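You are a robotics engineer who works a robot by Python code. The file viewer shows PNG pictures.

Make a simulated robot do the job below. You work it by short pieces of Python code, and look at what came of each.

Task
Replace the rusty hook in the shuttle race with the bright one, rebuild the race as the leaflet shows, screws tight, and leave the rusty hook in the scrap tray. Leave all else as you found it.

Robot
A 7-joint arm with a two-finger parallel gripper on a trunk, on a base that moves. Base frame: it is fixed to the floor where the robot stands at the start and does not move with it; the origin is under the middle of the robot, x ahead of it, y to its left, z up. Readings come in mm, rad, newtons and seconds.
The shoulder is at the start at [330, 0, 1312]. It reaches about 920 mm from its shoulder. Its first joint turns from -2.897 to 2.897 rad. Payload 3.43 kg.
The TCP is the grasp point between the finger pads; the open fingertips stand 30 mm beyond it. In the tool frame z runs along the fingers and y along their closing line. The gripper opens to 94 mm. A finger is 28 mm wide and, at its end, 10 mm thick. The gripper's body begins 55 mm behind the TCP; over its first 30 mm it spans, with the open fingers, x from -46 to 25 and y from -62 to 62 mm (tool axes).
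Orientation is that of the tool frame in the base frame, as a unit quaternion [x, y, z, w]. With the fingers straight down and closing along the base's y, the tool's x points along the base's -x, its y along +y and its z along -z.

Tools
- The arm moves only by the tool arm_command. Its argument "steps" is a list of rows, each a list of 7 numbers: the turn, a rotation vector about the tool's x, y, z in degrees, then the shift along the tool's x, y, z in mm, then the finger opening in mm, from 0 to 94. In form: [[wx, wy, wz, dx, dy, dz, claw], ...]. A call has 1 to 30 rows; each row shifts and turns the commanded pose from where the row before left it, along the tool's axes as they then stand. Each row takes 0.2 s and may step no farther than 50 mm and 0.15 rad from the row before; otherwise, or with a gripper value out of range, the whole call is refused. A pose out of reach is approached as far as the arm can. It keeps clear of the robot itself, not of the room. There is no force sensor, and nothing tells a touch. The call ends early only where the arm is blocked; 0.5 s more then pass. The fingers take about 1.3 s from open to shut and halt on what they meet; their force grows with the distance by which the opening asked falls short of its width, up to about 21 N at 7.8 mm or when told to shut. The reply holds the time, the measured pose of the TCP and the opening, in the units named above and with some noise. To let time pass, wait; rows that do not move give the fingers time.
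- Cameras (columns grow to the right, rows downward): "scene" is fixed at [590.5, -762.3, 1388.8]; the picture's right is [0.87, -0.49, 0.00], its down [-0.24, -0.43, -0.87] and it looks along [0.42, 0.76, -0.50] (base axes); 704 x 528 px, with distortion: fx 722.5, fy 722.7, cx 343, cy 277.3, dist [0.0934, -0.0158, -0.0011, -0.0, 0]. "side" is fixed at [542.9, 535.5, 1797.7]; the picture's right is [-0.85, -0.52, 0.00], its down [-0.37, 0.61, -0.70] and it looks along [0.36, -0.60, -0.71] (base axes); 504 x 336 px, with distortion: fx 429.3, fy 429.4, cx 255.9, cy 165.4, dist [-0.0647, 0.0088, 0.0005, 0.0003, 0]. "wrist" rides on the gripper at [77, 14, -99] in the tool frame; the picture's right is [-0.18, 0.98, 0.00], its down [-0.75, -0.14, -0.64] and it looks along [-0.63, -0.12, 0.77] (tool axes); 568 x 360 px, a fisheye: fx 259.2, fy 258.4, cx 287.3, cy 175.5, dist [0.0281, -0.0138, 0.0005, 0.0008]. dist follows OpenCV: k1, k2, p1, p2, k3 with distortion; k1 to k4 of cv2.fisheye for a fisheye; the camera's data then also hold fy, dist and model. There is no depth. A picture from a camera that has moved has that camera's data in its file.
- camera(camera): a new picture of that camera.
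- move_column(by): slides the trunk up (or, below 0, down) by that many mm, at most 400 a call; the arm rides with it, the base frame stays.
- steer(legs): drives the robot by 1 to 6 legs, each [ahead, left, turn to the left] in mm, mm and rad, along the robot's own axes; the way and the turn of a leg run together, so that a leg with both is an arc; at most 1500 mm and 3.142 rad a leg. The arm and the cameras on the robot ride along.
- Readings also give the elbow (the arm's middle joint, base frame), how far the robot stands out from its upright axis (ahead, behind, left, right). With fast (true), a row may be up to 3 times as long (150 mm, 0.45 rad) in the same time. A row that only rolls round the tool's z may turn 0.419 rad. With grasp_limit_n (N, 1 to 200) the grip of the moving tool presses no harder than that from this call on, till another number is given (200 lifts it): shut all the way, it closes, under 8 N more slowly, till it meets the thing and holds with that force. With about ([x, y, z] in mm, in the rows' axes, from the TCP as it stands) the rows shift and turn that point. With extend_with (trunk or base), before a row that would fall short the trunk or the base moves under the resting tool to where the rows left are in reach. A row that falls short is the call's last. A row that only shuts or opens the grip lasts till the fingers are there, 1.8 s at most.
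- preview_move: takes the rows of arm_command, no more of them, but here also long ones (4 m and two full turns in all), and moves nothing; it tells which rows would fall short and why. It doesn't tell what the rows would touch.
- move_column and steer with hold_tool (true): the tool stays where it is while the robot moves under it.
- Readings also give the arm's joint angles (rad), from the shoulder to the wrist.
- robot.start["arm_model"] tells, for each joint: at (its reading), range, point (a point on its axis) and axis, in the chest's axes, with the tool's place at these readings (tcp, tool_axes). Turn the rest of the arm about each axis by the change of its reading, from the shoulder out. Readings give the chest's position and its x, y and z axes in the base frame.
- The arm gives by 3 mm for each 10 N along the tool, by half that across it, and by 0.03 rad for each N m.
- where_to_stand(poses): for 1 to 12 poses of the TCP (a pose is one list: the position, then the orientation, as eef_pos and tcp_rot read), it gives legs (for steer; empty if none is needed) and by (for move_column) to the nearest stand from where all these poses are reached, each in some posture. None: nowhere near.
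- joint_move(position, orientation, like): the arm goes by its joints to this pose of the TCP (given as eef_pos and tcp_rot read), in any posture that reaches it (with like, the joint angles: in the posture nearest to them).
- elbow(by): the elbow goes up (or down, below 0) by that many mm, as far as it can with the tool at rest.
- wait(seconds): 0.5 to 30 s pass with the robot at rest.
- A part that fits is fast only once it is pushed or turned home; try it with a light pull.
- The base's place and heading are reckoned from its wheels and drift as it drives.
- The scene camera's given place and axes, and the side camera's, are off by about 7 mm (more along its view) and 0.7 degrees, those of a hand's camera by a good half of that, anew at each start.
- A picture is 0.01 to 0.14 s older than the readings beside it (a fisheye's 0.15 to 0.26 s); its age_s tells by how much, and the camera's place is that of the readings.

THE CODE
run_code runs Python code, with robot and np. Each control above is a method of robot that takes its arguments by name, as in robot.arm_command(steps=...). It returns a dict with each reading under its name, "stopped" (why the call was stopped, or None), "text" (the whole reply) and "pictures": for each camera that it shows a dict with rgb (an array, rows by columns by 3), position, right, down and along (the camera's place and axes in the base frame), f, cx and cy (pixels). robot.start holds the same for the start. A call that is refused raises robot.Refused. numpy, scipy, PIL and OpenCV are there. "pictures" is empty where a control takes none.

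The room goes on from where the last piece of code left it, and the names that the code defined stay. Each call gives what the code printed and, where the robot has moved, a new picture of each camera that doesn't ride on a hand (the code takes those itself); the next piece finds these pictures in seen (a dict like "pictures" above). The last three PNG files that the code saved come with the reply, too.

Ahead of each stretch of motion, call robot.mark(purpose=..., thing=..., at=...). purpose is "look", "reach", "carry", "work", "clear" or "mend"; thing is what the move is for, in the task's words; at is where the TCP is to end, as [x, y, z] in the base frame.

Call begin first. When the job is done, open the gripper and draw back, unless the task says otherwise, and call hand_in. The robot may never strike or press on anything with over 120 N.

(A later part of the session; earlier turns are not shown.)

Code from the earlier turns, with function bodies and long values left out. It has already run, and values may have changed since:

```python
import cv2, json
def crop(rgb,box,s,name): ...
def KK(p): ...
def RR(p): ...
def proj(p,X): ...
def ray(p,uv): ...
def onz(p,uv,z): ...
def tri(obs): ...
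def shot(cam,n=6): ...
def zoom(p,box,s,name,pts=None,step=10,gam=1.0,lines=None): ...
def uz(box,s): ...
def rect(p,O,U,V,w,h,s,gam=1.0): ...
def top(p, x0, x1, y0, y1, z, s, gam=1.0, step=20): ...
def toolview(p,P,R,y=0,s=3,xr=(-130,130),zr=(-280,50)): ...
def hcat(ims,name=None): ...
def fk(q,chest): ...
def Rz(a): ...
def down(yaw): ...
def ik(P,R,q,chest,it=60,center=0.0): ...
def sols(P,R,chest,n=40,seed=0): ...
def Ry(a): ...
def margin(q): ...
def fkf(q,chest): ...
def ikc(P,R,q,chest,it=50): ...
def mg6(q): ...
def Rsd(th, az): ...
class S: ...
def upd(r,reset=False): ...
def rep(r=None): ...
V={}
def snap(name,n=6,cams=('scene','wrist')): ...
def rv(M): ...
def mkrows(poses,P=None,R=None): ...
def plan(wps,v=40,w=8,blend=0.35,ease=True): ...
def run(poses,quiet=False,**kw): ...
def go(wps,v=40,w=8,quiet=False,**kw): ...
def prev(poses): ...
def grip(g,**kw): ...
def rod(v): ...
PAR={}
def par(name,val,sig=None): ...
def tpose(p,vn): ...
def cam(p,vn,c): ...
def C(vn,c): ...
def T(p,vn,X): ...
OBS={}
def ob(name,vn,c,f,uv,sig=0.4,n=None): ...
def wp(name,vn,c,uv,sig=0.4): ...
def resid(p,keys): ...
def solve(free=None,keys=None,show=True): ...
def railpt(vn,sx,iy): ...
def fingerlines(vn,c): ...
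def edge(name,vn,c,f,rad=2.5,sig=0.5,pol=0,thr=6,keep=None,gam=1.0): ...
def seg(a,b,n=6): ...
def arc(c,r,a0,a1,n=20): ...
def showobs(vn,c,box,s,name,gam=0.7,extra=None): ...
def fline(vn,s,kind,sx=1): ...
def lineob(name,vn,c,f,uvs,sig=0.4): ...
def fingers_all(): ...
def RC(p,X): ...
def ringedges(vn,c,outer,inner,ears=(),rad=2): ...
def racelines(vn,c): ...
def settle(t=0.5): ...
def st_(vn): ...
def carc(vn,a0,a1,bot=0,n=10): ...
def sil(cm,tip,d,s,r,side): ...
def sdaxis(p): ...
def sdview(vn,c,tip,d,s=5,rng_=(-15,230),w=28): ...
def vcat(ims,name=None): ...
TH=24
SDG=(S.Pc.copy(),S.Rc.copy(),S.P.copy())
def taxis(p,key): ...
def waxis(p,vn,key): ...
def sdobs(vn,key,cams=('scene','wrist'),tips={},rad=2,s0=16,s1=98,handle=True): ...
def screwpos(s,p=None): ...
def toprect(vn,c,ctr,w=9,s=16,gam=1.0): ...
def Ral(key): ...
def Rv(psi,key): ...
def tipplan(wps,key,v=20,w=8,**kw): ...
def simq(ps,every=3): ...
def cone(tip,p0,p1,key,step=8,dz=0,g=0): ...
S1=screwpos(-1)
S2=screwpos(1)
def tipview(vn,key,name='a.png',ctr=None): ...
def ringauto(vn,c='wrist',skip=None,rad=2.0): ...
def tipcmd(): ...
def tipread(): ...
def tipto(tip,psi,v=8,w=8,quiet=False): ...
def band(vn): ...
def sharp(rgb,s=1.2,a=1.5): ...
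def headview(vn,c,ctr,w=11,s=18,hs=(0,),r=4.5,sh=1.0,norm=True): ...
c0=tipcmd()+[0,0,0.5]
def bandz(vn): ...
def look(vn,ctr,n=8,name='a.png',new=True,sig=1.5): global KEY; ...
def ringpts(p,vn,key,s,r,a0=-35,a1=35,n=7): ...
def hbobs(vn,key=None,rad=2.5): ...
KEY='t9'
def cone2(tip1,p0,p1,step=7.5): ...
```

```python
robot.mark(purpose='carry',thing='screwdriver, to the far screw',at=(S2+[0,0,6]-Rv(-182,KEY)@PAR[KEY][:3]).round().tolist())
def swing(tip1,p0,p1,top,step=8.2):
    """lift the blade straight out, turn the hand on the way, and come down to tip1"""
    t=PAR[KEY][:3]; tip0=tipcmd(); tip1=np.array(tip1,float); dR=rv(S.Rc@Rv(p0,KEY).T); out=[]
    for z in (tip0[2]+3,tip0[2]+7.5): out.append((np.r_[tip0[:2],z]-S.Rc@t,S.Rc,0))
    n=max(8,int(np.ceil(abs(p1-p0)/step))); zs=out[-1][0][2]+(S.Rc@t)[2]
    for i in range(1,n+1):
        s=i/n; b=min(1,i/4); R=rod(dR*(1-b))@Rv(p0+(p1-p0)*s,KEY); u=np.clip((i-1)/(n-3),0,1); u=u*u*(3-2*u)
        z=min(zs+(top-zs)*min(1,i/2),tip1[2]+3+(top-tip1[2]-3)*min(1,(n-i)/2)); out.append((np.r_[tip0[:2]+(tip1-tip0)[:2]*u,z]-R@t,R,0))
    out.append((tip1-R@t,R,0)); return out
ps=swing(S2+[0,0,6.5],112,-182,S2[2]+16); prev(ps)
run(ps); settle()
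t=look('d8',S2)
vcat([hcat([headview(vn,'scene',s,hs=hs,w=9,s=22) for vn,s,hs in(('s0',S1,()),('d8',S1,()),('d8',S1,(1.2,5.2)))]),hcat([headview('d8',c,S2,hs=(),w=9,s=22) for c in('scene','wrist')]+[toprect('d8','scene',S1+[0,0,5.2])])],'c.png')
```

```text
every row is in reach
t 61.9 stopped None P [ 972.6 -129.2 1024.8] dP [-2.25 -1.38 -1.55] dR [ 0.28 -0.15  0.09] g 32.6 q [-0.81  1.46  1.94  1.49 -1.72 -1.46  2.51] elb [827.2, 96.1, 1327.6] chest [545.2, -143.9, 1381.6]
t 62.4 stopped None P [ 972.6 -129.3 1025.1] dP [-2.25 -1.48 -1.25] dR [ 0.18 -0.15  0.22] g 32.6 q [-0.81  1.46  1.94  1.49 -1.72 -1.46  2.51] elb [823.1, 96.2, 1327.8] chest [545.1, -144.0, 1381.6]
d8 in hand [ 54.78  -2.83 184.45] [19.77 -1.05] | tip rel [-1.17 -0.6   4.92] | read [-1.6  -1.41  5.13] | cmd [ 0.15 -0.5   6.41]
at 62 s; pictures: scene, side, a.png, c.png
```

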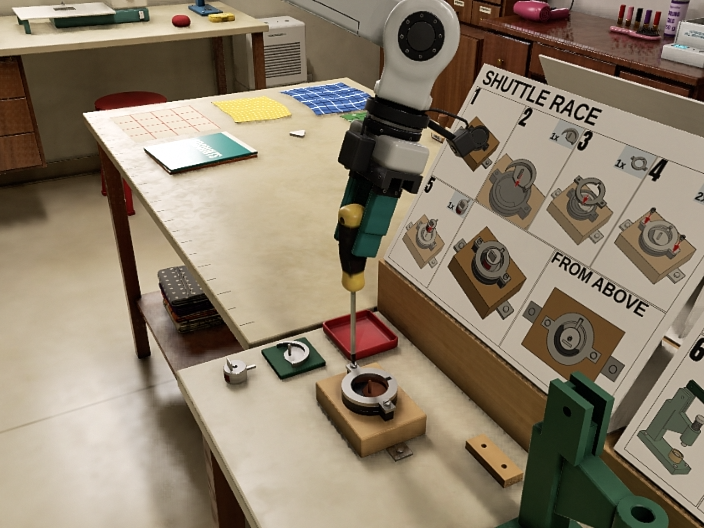

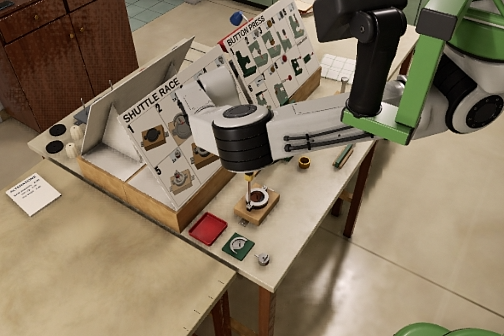

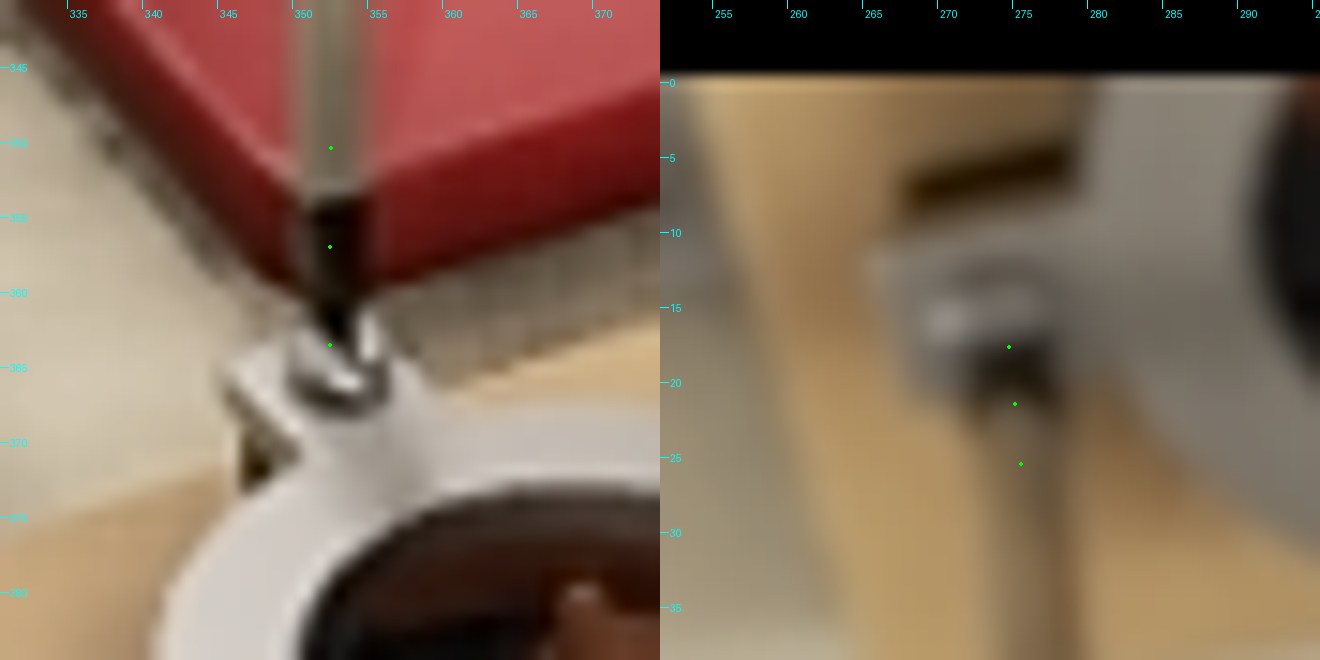

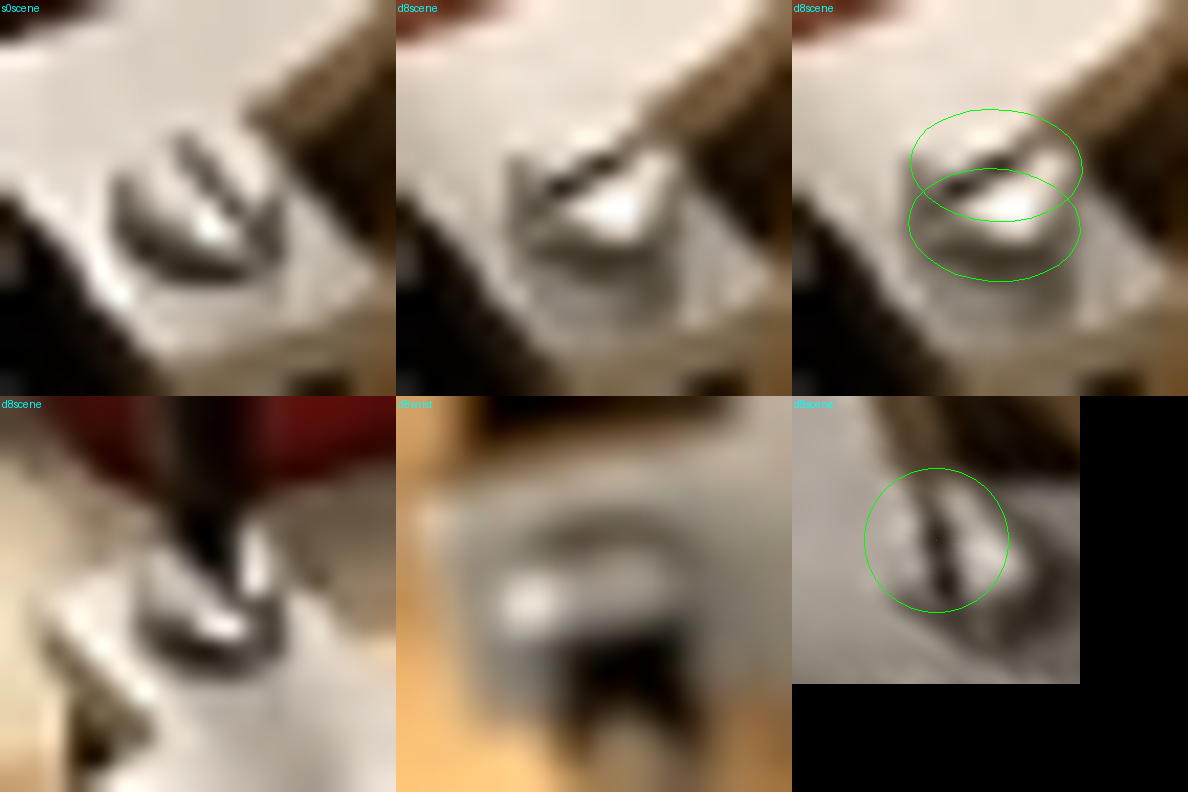

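```python
robot.mark(purpose='work',thing='unscrew the far screw',at=(S2+[0,0,2]-Rv(-182,KEY)@PAR[KEY][:3]).round().tolist())
c0=tipcmd()+[1.1,0.6,0]
run(tipplan([(c0+[0,0,0],None,0,2),(c0+[0,0,-4.8],None,0,2)],KEY)+[],quiet=True)
c0=tipcmd()
run(cone2(c0,-182,-189,4),quiet=True); run(cone2(c0,-189,-150,5)); settle()
t=look('d9',S2); print(bandz('d9'))
vcat([hcat([headview(vn,c,S2,hs=(),w=9,s=22) for vn in('d1','d8','d9')]) for c in('scene','wrist')],'c.png')
```

```text
t 66.4 stopped None P [ 973.  -122.8 1020.8] dP [-0.93 -0.91 -0.76] dR [-0.19  0.37 -0.1 ] g 32.6 q [-0.92  1.41  1.91  1.51 -1.76 -1.36  2.07] elb [793.3, 123.5, 1310.7] chest [545.7, -144.3, 1381.6]
t 66.9 stopped None P [ 973.  -122.9 1020.8] dP [-0.93 -1.01 -0.76] dR [-0.05  0.3  -0.11] g 32.6 q [-0.92  1.41  1.91  1.51 -1.76 -1.36  2.07] elb [793.3, 123.5, 1310.7] chest [545.7, -144.4, 1381.6]
d9 in hand [ 54.93  -2.77 184.53] [19.89 -0.98] | tip rel [-1.05 -0.33  0.83] | read [-0.56 -1.08  0.78] | cmd [1.38 0.1  1.49]
2.2302033505574173
at 67 s; pictures: scene, side, a.png, c.png
```

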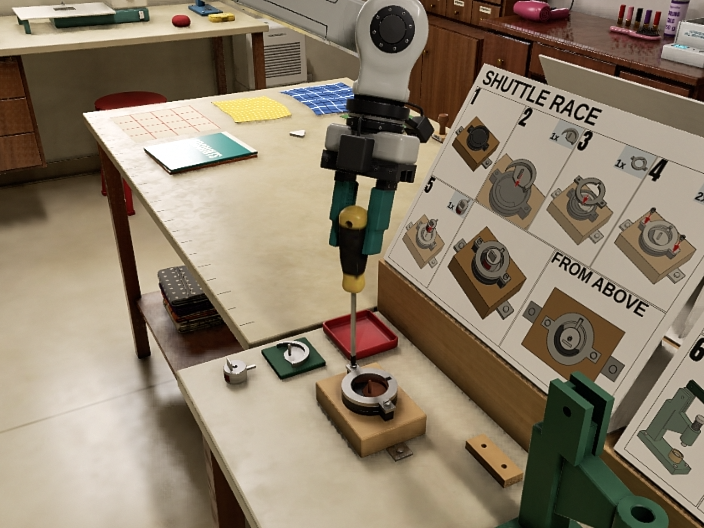

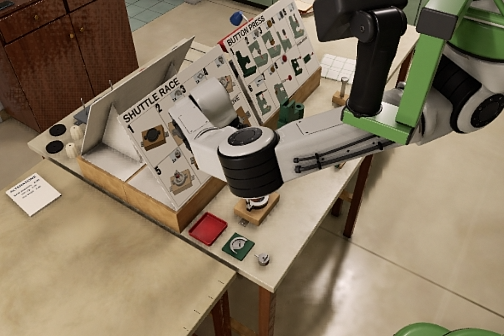

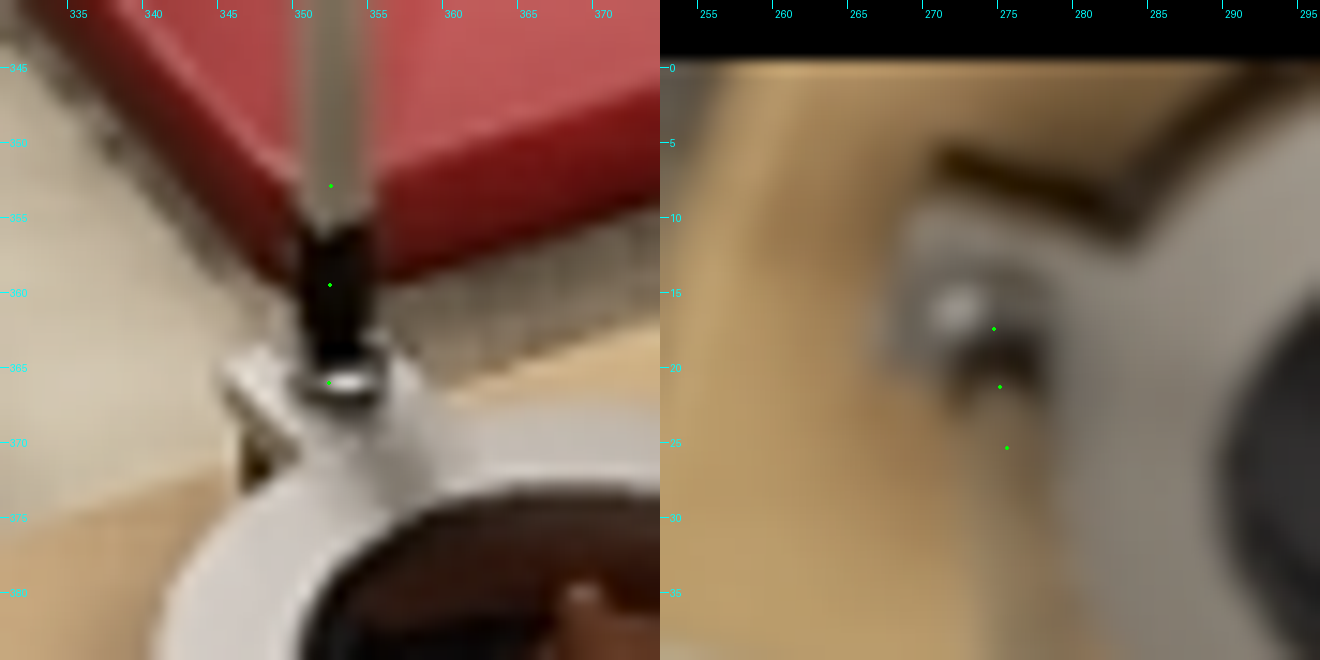

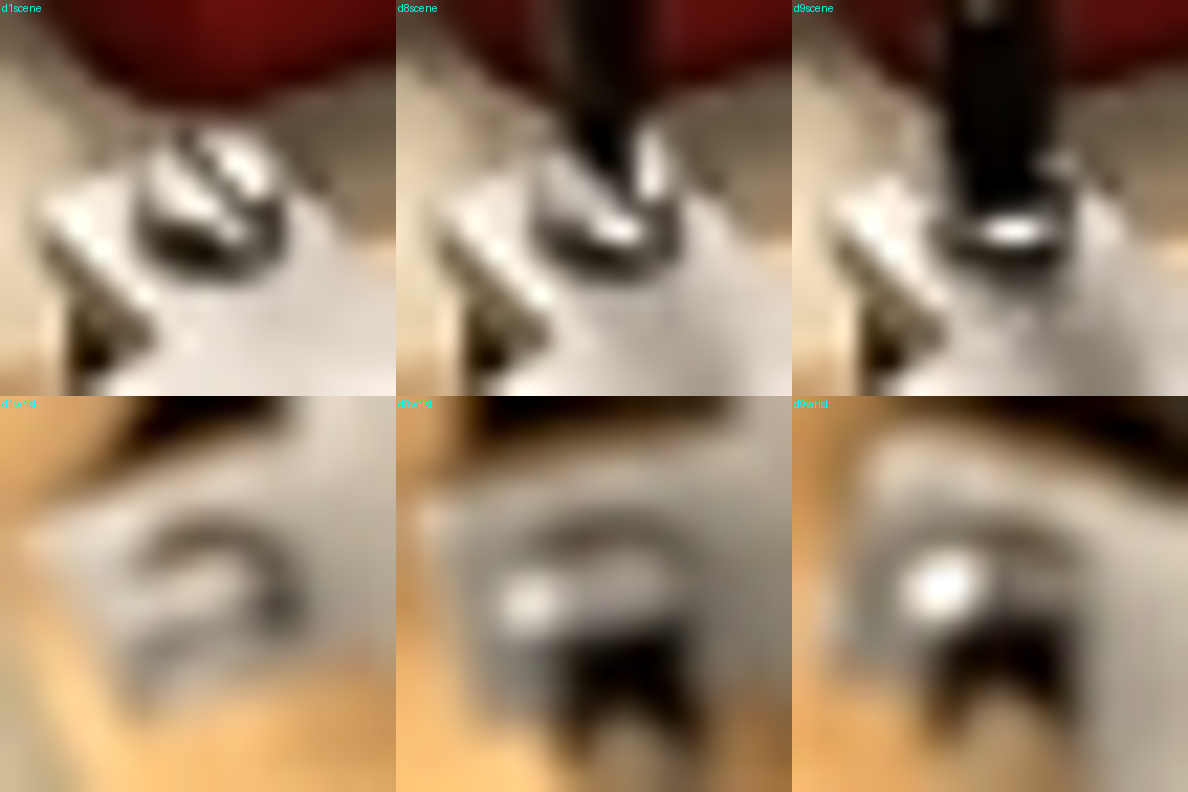

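```python
run(cone2(S2+[0.2,0.1,-0.3],-150,-120,7.5)+[],quiet=True); run(cone2(S2+[0.0,0.0,0.2],-120,0)); settle()
t=look('d10',S2); print(bandz('d10'))
vcat([hcat([headview(vn,c,S2,hs=(),w=9,s=22) for vn in('d1','d9','d10')]) for c in('scene','wrist')],'c.png')
```

```text
t 71.8 stopped None P [ 951.7 -127.8 1023. ] dP [-0.8   0.77  2.75] dR [-0.07 -0.03 -0.01] g 32.9 q [-1.13  1.29  1.82  2.09 -0.9  -1.33 -1.06] elb [730.0, 161.1, 1270.9] chest [544.6, -143.8, 1383.4]
t 72.3 stopped None P [ 951.9 -128.2 1023. ] dP [-0.6   0.37  2.75] dR [-0.17 -0.03 -0.15] g 32.9 q [-1.12  1.29  1.82  2.09 -0.9  -1.33 -1.06] elb [734.6, 160.2, 1268.3] chest [544.6, -143.9, 1383.4]
d10 in hand [ 54.29  -3.64 184.62] [19.71 -1.34] | tip rel [-0.72 -1.    2.65] | read [ 0.13 -1.09  3.07] | cmd [ 0.64 -0.87  0.32]
2.796517840371166
at 72 s; pictures: scene, side, a.png, c.png
```

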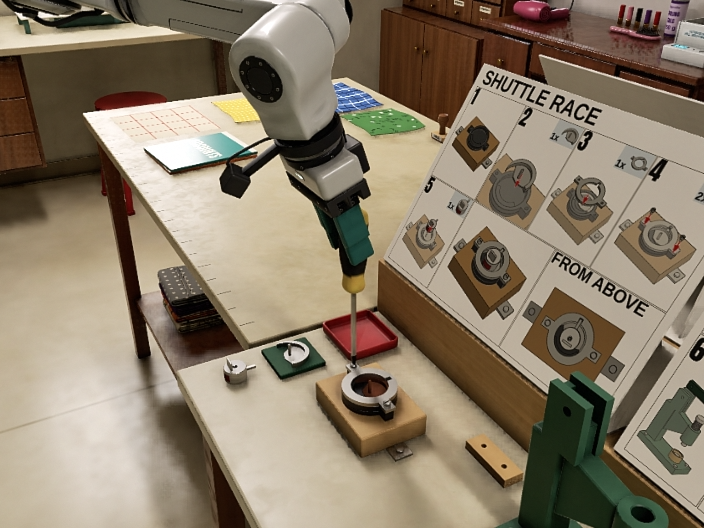

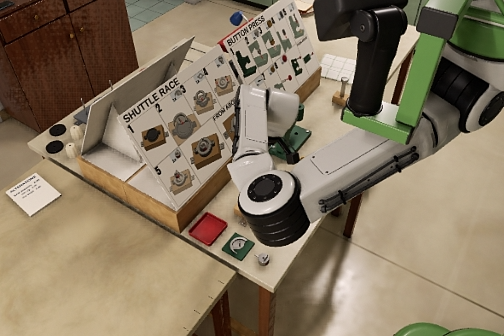

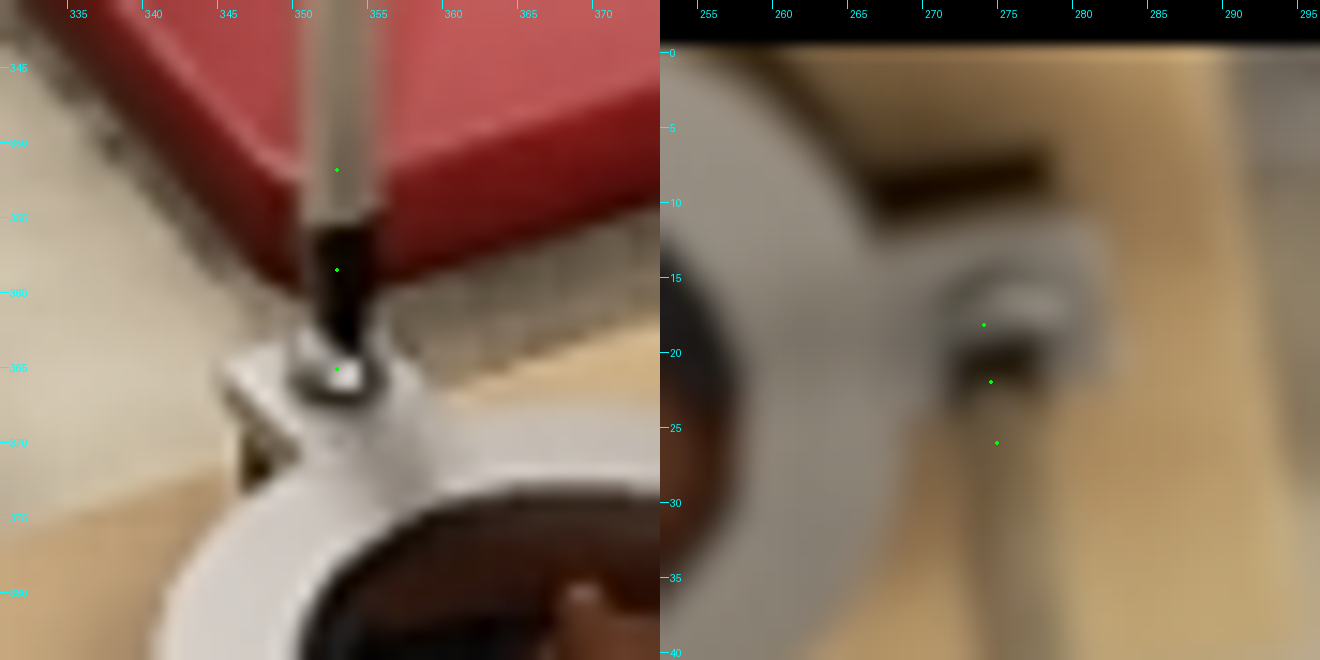

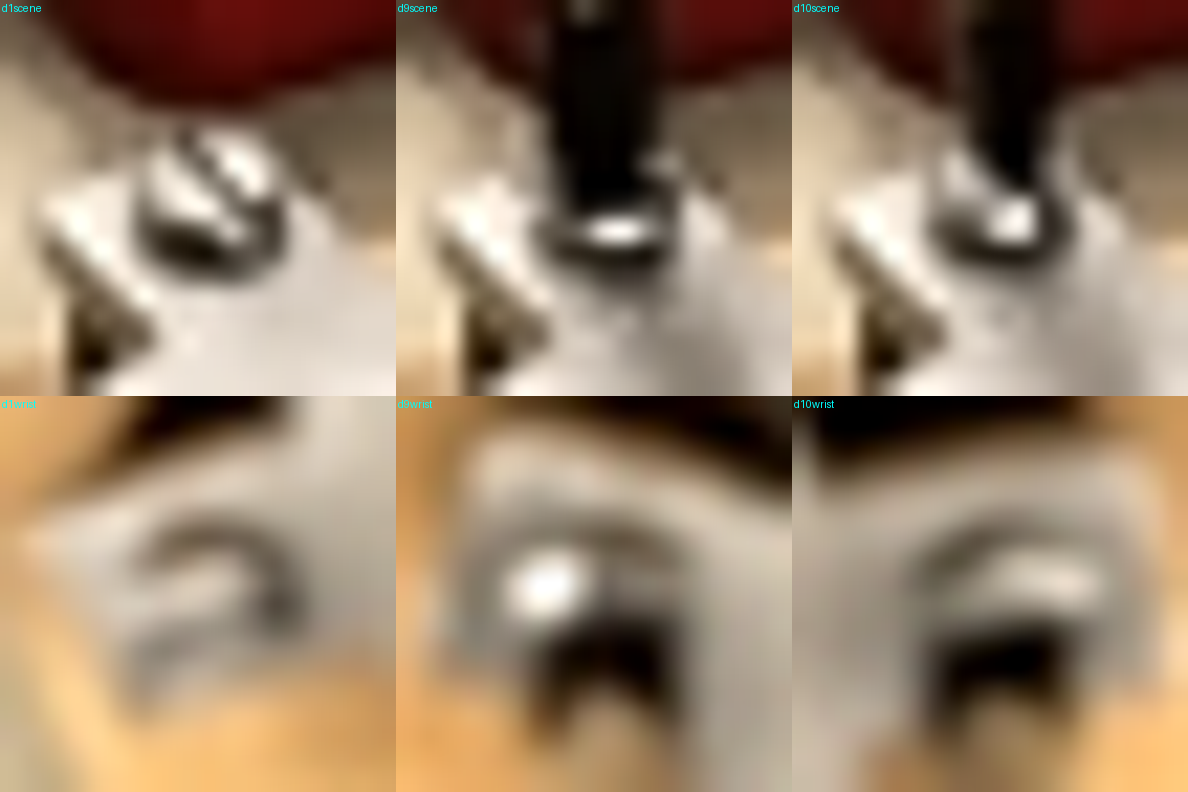

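```python
robot.mark(purpose='carry',thing='screwdriver, back to its place',at=SDG[0].round().tolist())
def layback():
    t=PAR[KEY][:3]; tip0=tipcmd(); tipE=SDG[0]+SDG[1]@t
    return tipplan([(tip0+[0,0,14],None,0,7),([935,-130,864],Rz(25)@Rsd(TH+80,89),0),([885,-105,852],Rsd(TH+45,89),0),(tipE+[0,-3,24],Rsd(TH+8,89),0),(tipE+[0,0,8],Rsd(TH+1.5,89),0,10),(tipE,SDG[1],0,5)],KEY)
ps=layback(); print(len(ps),np.abs(np.array(mkrows(ps))).max(0)); simq(ps,3); prev(ps)
```

```text
26 [ 2.42  7.87  7.6  26.39 14.31 21.22  0.  ]
0 [ 953. -129. 1023.] [-1.12  1.29  1.82  2.08 -0.89 -1.33 -1.06] 0.0 [ 733.  158. 1273.] [ 965.  -83. 1246.]
3 [ 951. -128. 1038.] [-1.13  1.35  1.82  2.08 -0.98 -1.27 -0.89] 0.0 [ 731.  166. 1293.] [ 967.  -72. 1258.]
6 [ 948. -129. 1045.] [-1.14  1.43  1.86  2.04 -1.17 -1.12 -0.42] 0.0 [ 730.  173. 1322.] [ 977.  -45. 1255.]
9 [ 944. -133. 1053.] [-1.12  1.49  1.89  1.98 -1.37 -1.06  0.08] 0.0 [ 736.  173. 1341.] [ 990.  -28. 1250.]
12 [ 931. -164. 1048.] [-0.93  1.55  1.93  1.96 -1.4  -1.18  0.21] 0.0 [ 795.  132. 1363.] [1009. -104. 1254.]
15 [ 901. -208. 1019.] [-0.59  1.56  2.03  1.93 -1.34 -1.39  0.11] 0.0 [ 871.   35. 1364.] [ 998. -243. 1222.]
18 [ 879. -244.  951.] [-0.22  1.42  2.19  1.67 -1.32 -1.61  0.01] 0.0 [ 906.  -96. 1307.] [ 977. -365. 1118.]
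21 [ 869. -257.  858.] [ 0.12  1.16  2.3   1.13 -1.32 -1.77  0.09] 0.0 [ 869. -211. 1213.] [ 966. -428.  975.]
24 [ 869. -259.  811.] [ 0.29  1.    2.31  0.75 -1.31 -1.79  0.23] 0.0 [ 823. -257. 1163.] [ 963. -438.  916.]
25 [ 869. -259.  808.] [ 0.31  0.99  2.31  0.72 -1.31 -1.78  0.24] 0.0 [ 819. -260. 1160.] [ 963. -438.  913.]
every row is in reach
at 72 s; pictures: scene, side
```

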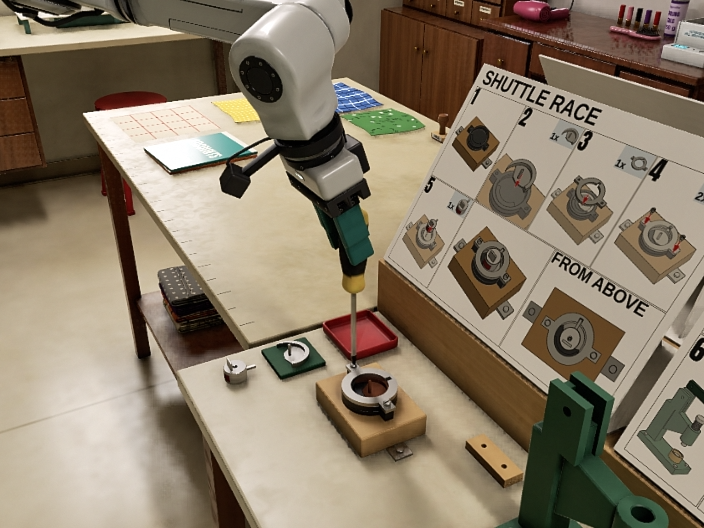

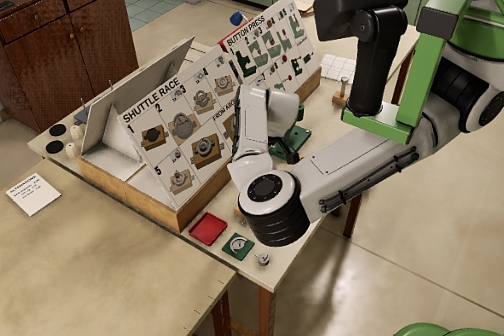

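```python
run(ps)
robot.mark(purpose='clear',thing='screwdriver',at=(SDG[0]+[0,0,40]).round().tolist())
grip(50); 
v=snap('s10',4)
zoom(v['wrist'],(150,0,450,240),3.5,'b.png',gam=0.8)
vcat([hcat([headview(vn,'scene',s,hs=hs,w=9,s=22) for vn,s,hs in(('s0',S2,()),('s10',S2,()))])],'c.png')
```

```text
t 77.7 stopped None P [ 867.2 -259.2  807.9] dP [-1.4 -0.1  0.1] dR [0.46 0.33 0.34] g 32.9 q [ 0.27  0.96  2.2   0.73 -1.2  -1.84  0.25] elb [821.2, -253.9, 1152.0] chest [544.6, -144.2, 1383.1]
t 78.5 stopped None P [ 866.4 -259.4  805.5] dP [-2.2 -0.3 -2.3] dR [ 0.06  0.19 -0.04] g 49.8 q [ 0.26  0.96  2.21  0.74 -1.19 -1.83  0.25] elb [816.0, -249.9, 1150.7] chest [545.0, -144.8, 1382.7]
at 79 s; pictures: scene, side, b.png, c.png
```

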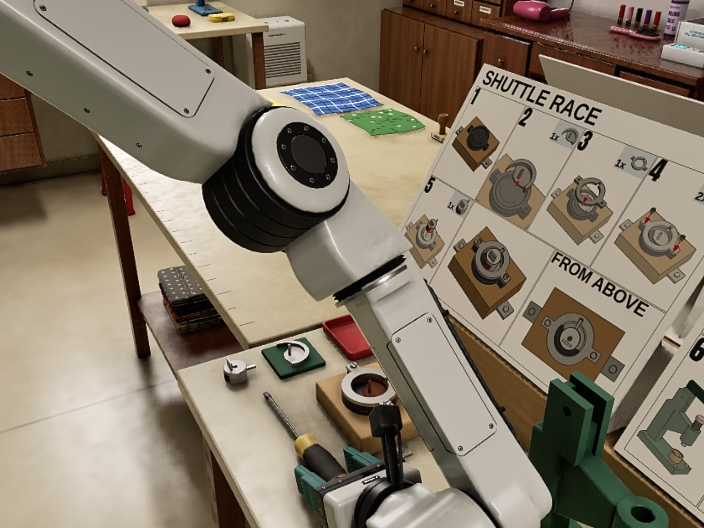

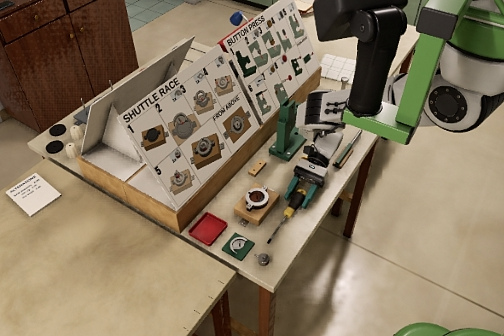

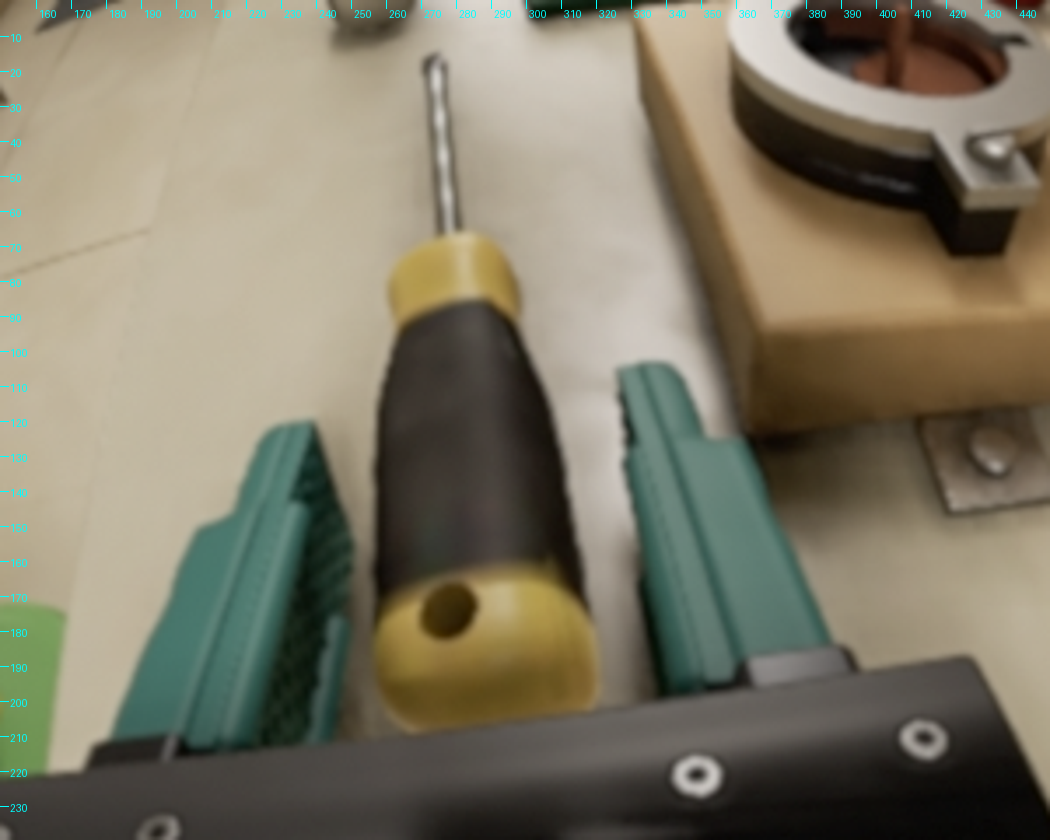

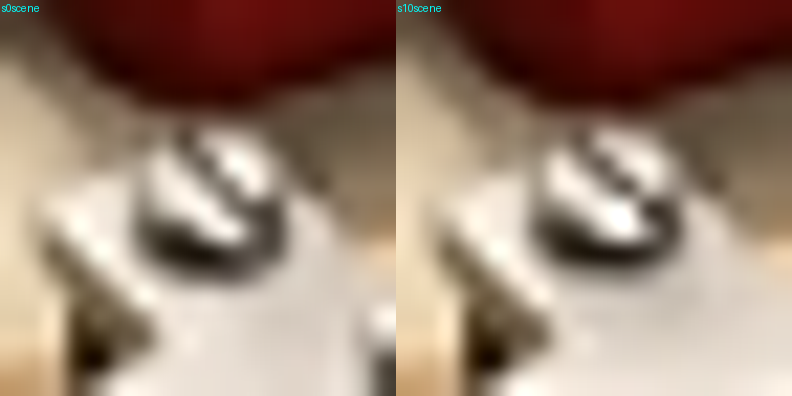

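```python
S1=screwpos(-1); S2=screwpos(1)
robot.mark(purpose='reach',thing='near screw',at=(S1+[0,0,31.5]).round().tolist())
ps=plan([(S.Pc+[0,0,42],Rsd(TH+8,89),50,25),([905,-235,895],Rz(-35)@Rsd(68,89),36),(S1+[0,0,58],down(-205),20),(S1+[0,0,40],down(-215),18,12)])
print(len(ps)); simq(ps,4); prev(ps)
run(ps); settle()
def fitv(vn,n=6,skipf=True,new=True):
    if new: snap(vn,n)
    par('e_'+vn,np.zeros(6),[1.2,1.2,1.2,.004,.004,.004])
    for k in [k for k in OBS if k[1]==vn]: del OBS[k]
    img=V[vn]['wrist']['rgb'].astype(int); m=((img[...,1]>img[...,0]+12)&(img[...,1]>=img[...,2]-3)).astype(np.uint8)
    poly=np.array([[0,222],[137,222],[290,205],[428,184],[568,184],[568,360],[0,360]]); cv2.fillPoly(m,[poly],1)
    g=V[vn]['g']/2
    for s in(1,-1):
        X=[[x,s*y,z] for x in(-14,14) for y in(g,g+10) for z in(30,8)]; cv2.fillConvexPoly(m,cv2.convexHull(proj(C(vn,'wrist'),T(PAR,vn,X)).round().astype(np.int32)),1)
        X=[[x,s*y,z] for x in(-16,16) for y in(g,g+16) for z in(10,-55)]; cv2.fillConvexPoly(m,cv2.convexHull(proj(C(vn,'wrist'),T(PAR,vn,X)).round().astype(np.int32)),1)
    m=cv2.dilate(m,np.ones((9,9),np.uint8)); V[vn]['mask']=m
    skip=lambda uv:m[np.clip(uv[:,1].round().astype(int),0,359),np.clip(uv[:,0].round().astype(int),0,567)]>0
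    for it in range(3):
        ringauto(vn,skip=skip,rad=3.5 if it==0 else 1.5)
        for s in(1,-1):
            for sx in(1,-1):
                f=lambda p,s=s,sx=sx:RC(p,seg([sx*p['rdim'][2],s*36,0],[sx*p['rdim'][2],s*47,0],5)); cm=C(vn,'wrist')
                if sx*(cm['position'][0]-PAR['race'][0])<10: edge(f'ear{s}{sx}',vn,'wrist',f,3.5 if it==0 else 1.5,0.6,keep=~skip(proj(cm,f(PAR))))
        solve(['e_'+vn],[k for k in OBS if k[1]==vn],show=False)
    P,R=tpose(PAR,vn); ft=P+R@[0,0,30.]; print(vn,'fingertip',ft,'+-',S.sd['e_'+vn][:3],'| true-cmd',ft-(V[vn]['Pc']+V[vn]['Rc']@[0,0,30.]),'true-read',ft-(V[vn]['P']+V[vn]['R']@[0,0,30.])); return ft
ft=fitv('f1'); print(ft-S1)
showobs('f1','wrist',(170,40,420,215),5,'a.png')
zoom(V['f1']['scene'],(335,345,435,430),9,'b.png',gam=0.7,lines=fingerlines('f1','scene'))
```

```text
22
0 [ 869. -259.  817.] [ 0.22  1.    2.21  0.83 -1.2  -1.83  0.21] 0.0 [ 831. -239. 1163.] [ 963. -436.  925.]
4 [ 882. -250.  867.] [-0.07  1.23  2.25  1.43 -1.12 -1.65  0.2 ] 0.0 [ 888. -149. 1237.] [ 953. -401. 1023.]
8 [ 904. -236.  893.] [-0.33  1.41  2.27  1.76 -1.   -1.29  0.49] 0.0 [ 897.  -55. 1299.] [ 956. -319. 1099.]
12 [ 926. -226.  892.] [-0.38  1.5   2.35  1.75 -1.06 -0.99  1.07] 0.0 [ 897.  -32. 1332.] [ 984. -268. 1108.]
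16 [ 947. -216.  888.] [-0.4   1.56  2.43  1.64 -1.32 -0.73  1.83] 0.0 [ 895.  -22. 1350.] [1025. -209. 1102.]
20 [ 961. -210.  872.] [-0.44  1.51  2.45  1.49 -1.56 -0.69  2.62] 0.0 [ 889.  -11. 1331.] [1050. -164. 1077.]
21 [ 961. -210.  868.] [-0.43  1.5   2.45  1.48 -1.56 -0.69  2.66] 0.0 [ 889.  -12. 1327.] [1050. -164. 1073.]
every row is in reach
t 83.9 stopped None P [ 961.4 -209.5  866.1] dP [ 0.22  0.41 -1.72] dR [ 0.51  0.08 -0.02] g 18.1 q [-0.57  1.36  2.24  1.49 -1.37 -0.9   2.69] elb [865.1, 24.9, 1283.9] chest [545.0, -144.8, 1382.5]
t 84.4 stopped None P [ 961.4 -209.3  866.1] dP [ 0.22  0.61 -1.72] dR [ 0.51  0.08 -0.02] g 18.1 q [-0.57  1.36  2.24  1.49 -1.37 -0.9   2.69] elb [862.1, 22.8, 1281.0] chest [545.0, -144.7, 1382.5]
f1 fingertip [ 960.57 -208.9   837.51] +- [0.41 0.66 0.55] | true-cmd [-0.61  1.01 -0.31] true-read [-0.79  0.13  1.41]
[-0.61  1.01  9.69]
at 84 s; pictures: scene, side, a.png, b.png
```

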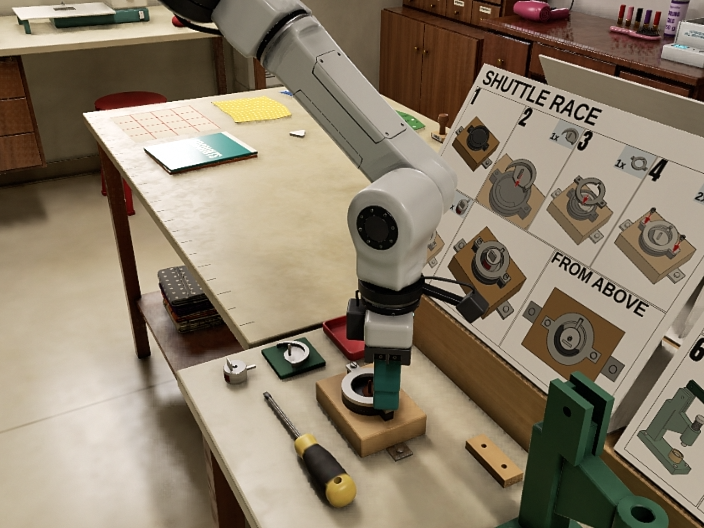

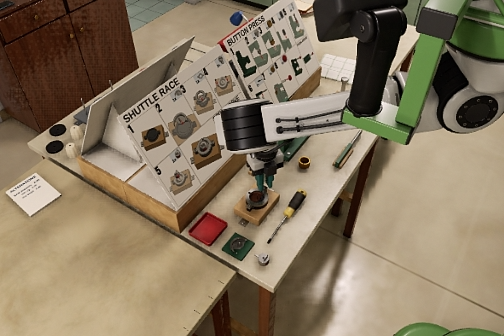

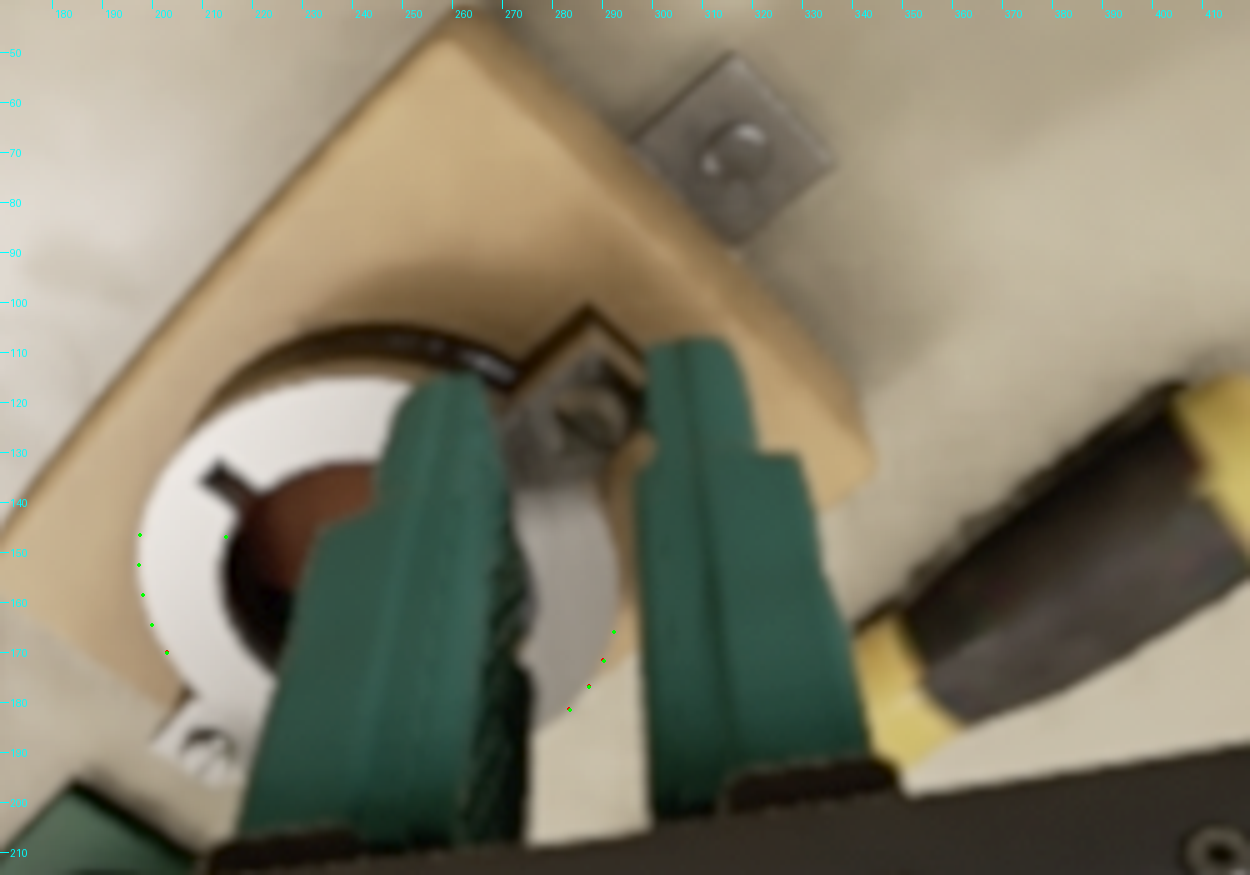

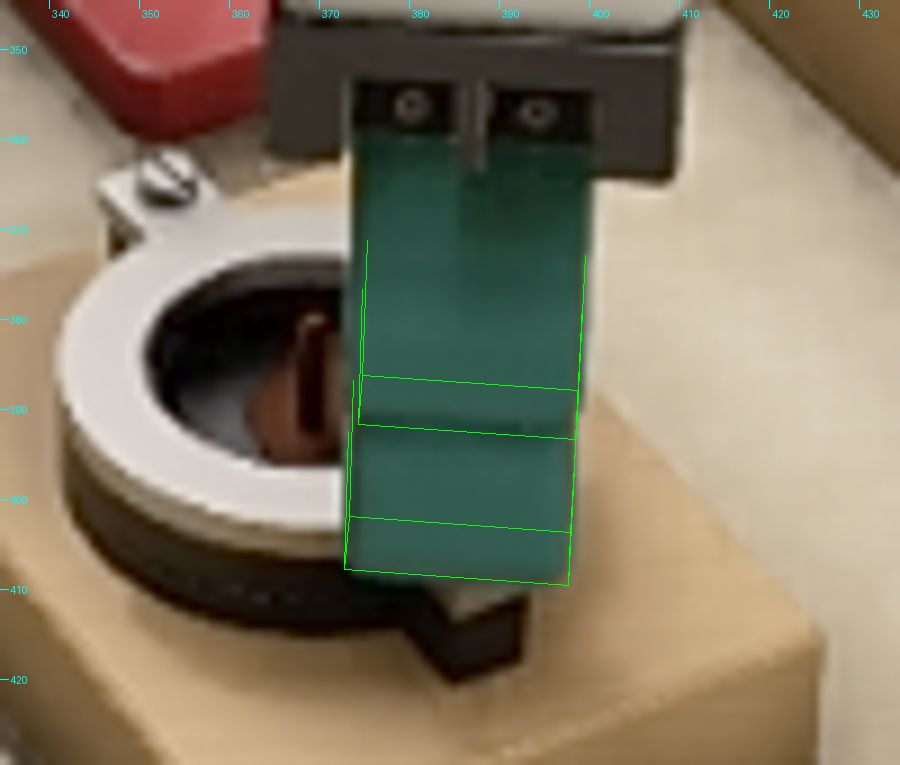

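```python
par('blk',[44.5,60,-20.5,0,0],[2,2,3,2,2])
def blkedge(p,i,n=9):
    a,b,z,ox,oy=p['blk']; c=np.array([[a,b,z],[-a,b,z],[-a,-b,z],[a,-b,z]])+[ox,oy,0]; A_,B_=c[i],c[(i+1)%4]; return RC(p,seg(A_+(B_-A_)*.06,B_+(A_-B_)*.06,n))
def racemask(cm,shape,ringon=True):
    m=np.zeros(shape,np.uint8)
    cv2.fillConvexPoly(m,cv2.convexHull(proj(cm,np.r_[RC(PAR,arc([0,0,1],34.5,0,360,30)),RC(PAR,arc([0,0,-20],34,0,360,30))]).round().astype(np.int32)),1)
    cv2.fillConvexPoly(m,cv2.convexHull(proj(cm,RC(PAR,[[x,y,z] for x in(-7,7) for y in(-49,49) for z in(6,-20)])).round().astype(np.int32)),1)
    cv2.fillConvexPoly(m,cv2.convexHull(proj(cm,RC(PAR,[[x,y,-47] for x in(-13,13) for y in(-84,84)])).round().astype(np.int32)),1)
    return cv2.dilate(m,np.ones((7,7),np.uint8))
def inmask(m,uv): return m[np.clip(uv[:,1].round().astype(int),0,m.shape[0]-1),np.clip(uv[:,0].round().astype(int),0,m.shape[1]-1)]>0
def handmask(vn,extra=None):
    m=np.zeros((360,568),np.uint8); cv2.fillPoly(m,[np.array([[0,222],[137,222],[290,205],[428,184],[568,184],[568,360],[0,360]])],1); g=V[vn]['g']/2; cm=C(vn,'wrist')
    for s in(1,-1):
        for X in([[x,s*y,z] for x in(-14,14) for y in(g,g+10) for z in(30,8)],[[x,s*y,z] for x in(-16,16) for y in(g,g+17) for z in(10,-55)]):
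            cv2.fillConvexPoly(m,cv2.convexHull(proj(cm,T(PAR,vn,X)).round().astype(np.int32)),1)
    if extra is not None: cv2.fillConvexPoly(m,cv2.convexHull(proj(cm,T(PAR,vn,extra)).round().astype(np.int32)),1)
    return cv2.dilate(m,np.ones((7,7),np.uint8))
def blockobs(vn,m,rad):
    cm=C(vn,'wrist'); mm=m|racemask(cm,m.shape); rel=(cm['position']-PAR['race'][:3])@rod([0,0,PAR['race'][3]])
    for i,(ax,sg,lim) in enumerate([(1,1,60),(0,-1,44.5),(1,-1,60),(0,1,44.5)]):
        if sg*rel[ax]<lim-6: edge(f'be{i}',vn,'wrist',lambda p,i=i:blkedge(p,i),rad,0.7,keep=~inmask(mm,proj(cm,blkedge(PAR,i))),thr=3)
def ringnear(vn,m,rad):
    cm=C(vn,'wrist'); ctr=PAR['race'][:3]; az=np.degrees(np.arctan2(*(cm['position']-ctr)[1::-1]))-np.degrees(PAR['race'][3]); a=np.arange(0,360,9.); dif=lambda a,b:np.abs((a-b+180)%360-180)
    def pts(p,r): return RC(p,np.c_[r*np.cos(np.radians(a)),r*np.sin(np.radians(a)),0*a])
    ko=(dif(a,90)>18)&(dif(a,270)>18)&(dif(a,az)<=80)&~inmask(m,proj(cm,pts(PAR,34))); ki=(dif(a,0)>14)&(dif(a,az)>=85)&~inmask(m,proj(cm,pts(PAR,22)))
    edge('ron',vn,'wrist',lambda p:pts(p,p['rdim'][0]),rad,0.9,keep=ko,thr=12); edge('rif',vn,'wrist',lambda p:pts(p,p['rdim'][1]),rad,0.9,keep=ki,thr=12)
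def fingerscene(vn,rad,sig=0.6):
    cm=C(vn,'scene'); P,R=tpose(PAR,vn); c=(cm['position']-P)@R; g=V[vn]['g']/2; sy=np.sign(c[1]); sx=np.sign(c[0])
    rgb=V[vn]['scene']['rgb'].astype(float); keep_=V[vn]['scene']['rgb']
    def hull(s): 
        m=np.zeros((528,704),np.uint8)
        for X in([[x,s*y,z] for x in(-14,14) for y in(g,g+10) for z in(30,8)],[[x,s*y,z] for x in(-15,15) for y in(g,g+16) for z in(10,-55)]): cv2.fillConvexPoly(m,cv2.convexHull(proj(cm,T(PAR,vn,X)).round().astype(np.int32)),1)
        return cv2.dilate(m,np.ones((5,5),np.uint8))
    for s in(1,-1):
        near=(s==sy); oth=hull(-s); L=[('bo',1),('vo',-sx),('vi',sx)] if near else [('bi',1),('vo',sx),('vi',-sx)]
        if abs(c[0])>abs(c[1])*0.4: L.append(('be',sx))
        for k,x in L:
            if k in('bo','bi') and abs(c[1])<0.3*abs(c[0]): continue
            f=fline(vn,s,k,x); kp=~inmask(oth,proj(cm,f(PAR))) if not(near and k in('bo','be')) else None
            edge(f'f{s}{k}',vn,'scene',f,rad,sig,keep=kp)
def fitv(vn,n=6,new=True,ring=True,extra=None,fingers=True,rad0=3.5):
    if new: snap(vn,n)
    par('e_'+vn,np.zeros(6),[1.2,1.2,1.2,.004,.004,.004])
    for k in [k for k in OBS if k[1]==vn]: del OBS[k]
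    m=handmask(vn,extra)
    for it in range(3):
        rad=[rad0,2,1.5][it]
        if ring: ringauto(vn,skip=lambda uv:inmask(m,uv),rad=rad); ringnear(vn,m,rad)
        blockobs(vn,m,rad)
        if fingers: fingerscene(vn,min(rad,2))
        solve(['e_'+vn],[k for k in OBS if k[1]==vn],show=False)
    P,R=tpose(PAR,vn); ft=P+R@[0,0,30.]; S.off=ft-(V[vn]['Pc']+V[vn]['Rc']@[0,0,30.])
    print(vn,'fingertip',ft,'+-',S.sd['e_'+vn][:3],'| true-cmd',S.off,np.degrees(rv(R@V[vn]['Rc'].T)),'true-read',ft-(V[vn]['P']+V[vn]['R']@[0,0,30.])); return ft
for it in range(2):
    for vn in('s2w','s3','s4','s5','d1','s7'):
        base=vn; blockobs(vn,handmask(vn),2.5 if it==0 else 1.5)
    solve(['blk'],[k for k in OBS if k[0][:2]=='be'],show=it)
ft=fitv('f1',new=False); print(ft-S1)
showobs('f1','wrist',(170,40,420,215),5,'a.png'); showobs('f1','scene',(335,345,435,430),9,'b.png')
```

```text
rms 0.45
blk [ 44.74  59.51 -20.64  -0.07  -0.3 ] +- [0.14 0.41 0.46 0.08 0.27]
f1 fingertip [ 960.01 -208.28  836.63] +- [0.22 0.32 0.36] | true-cmd [-1.17  1.63 -1.19] [ 0.63  0.09 -0.38] true-read [-1.35  0.76  0.53]
[-1.17  1.63  8.81]
at 84 s; pictures: a.png, b.png
```

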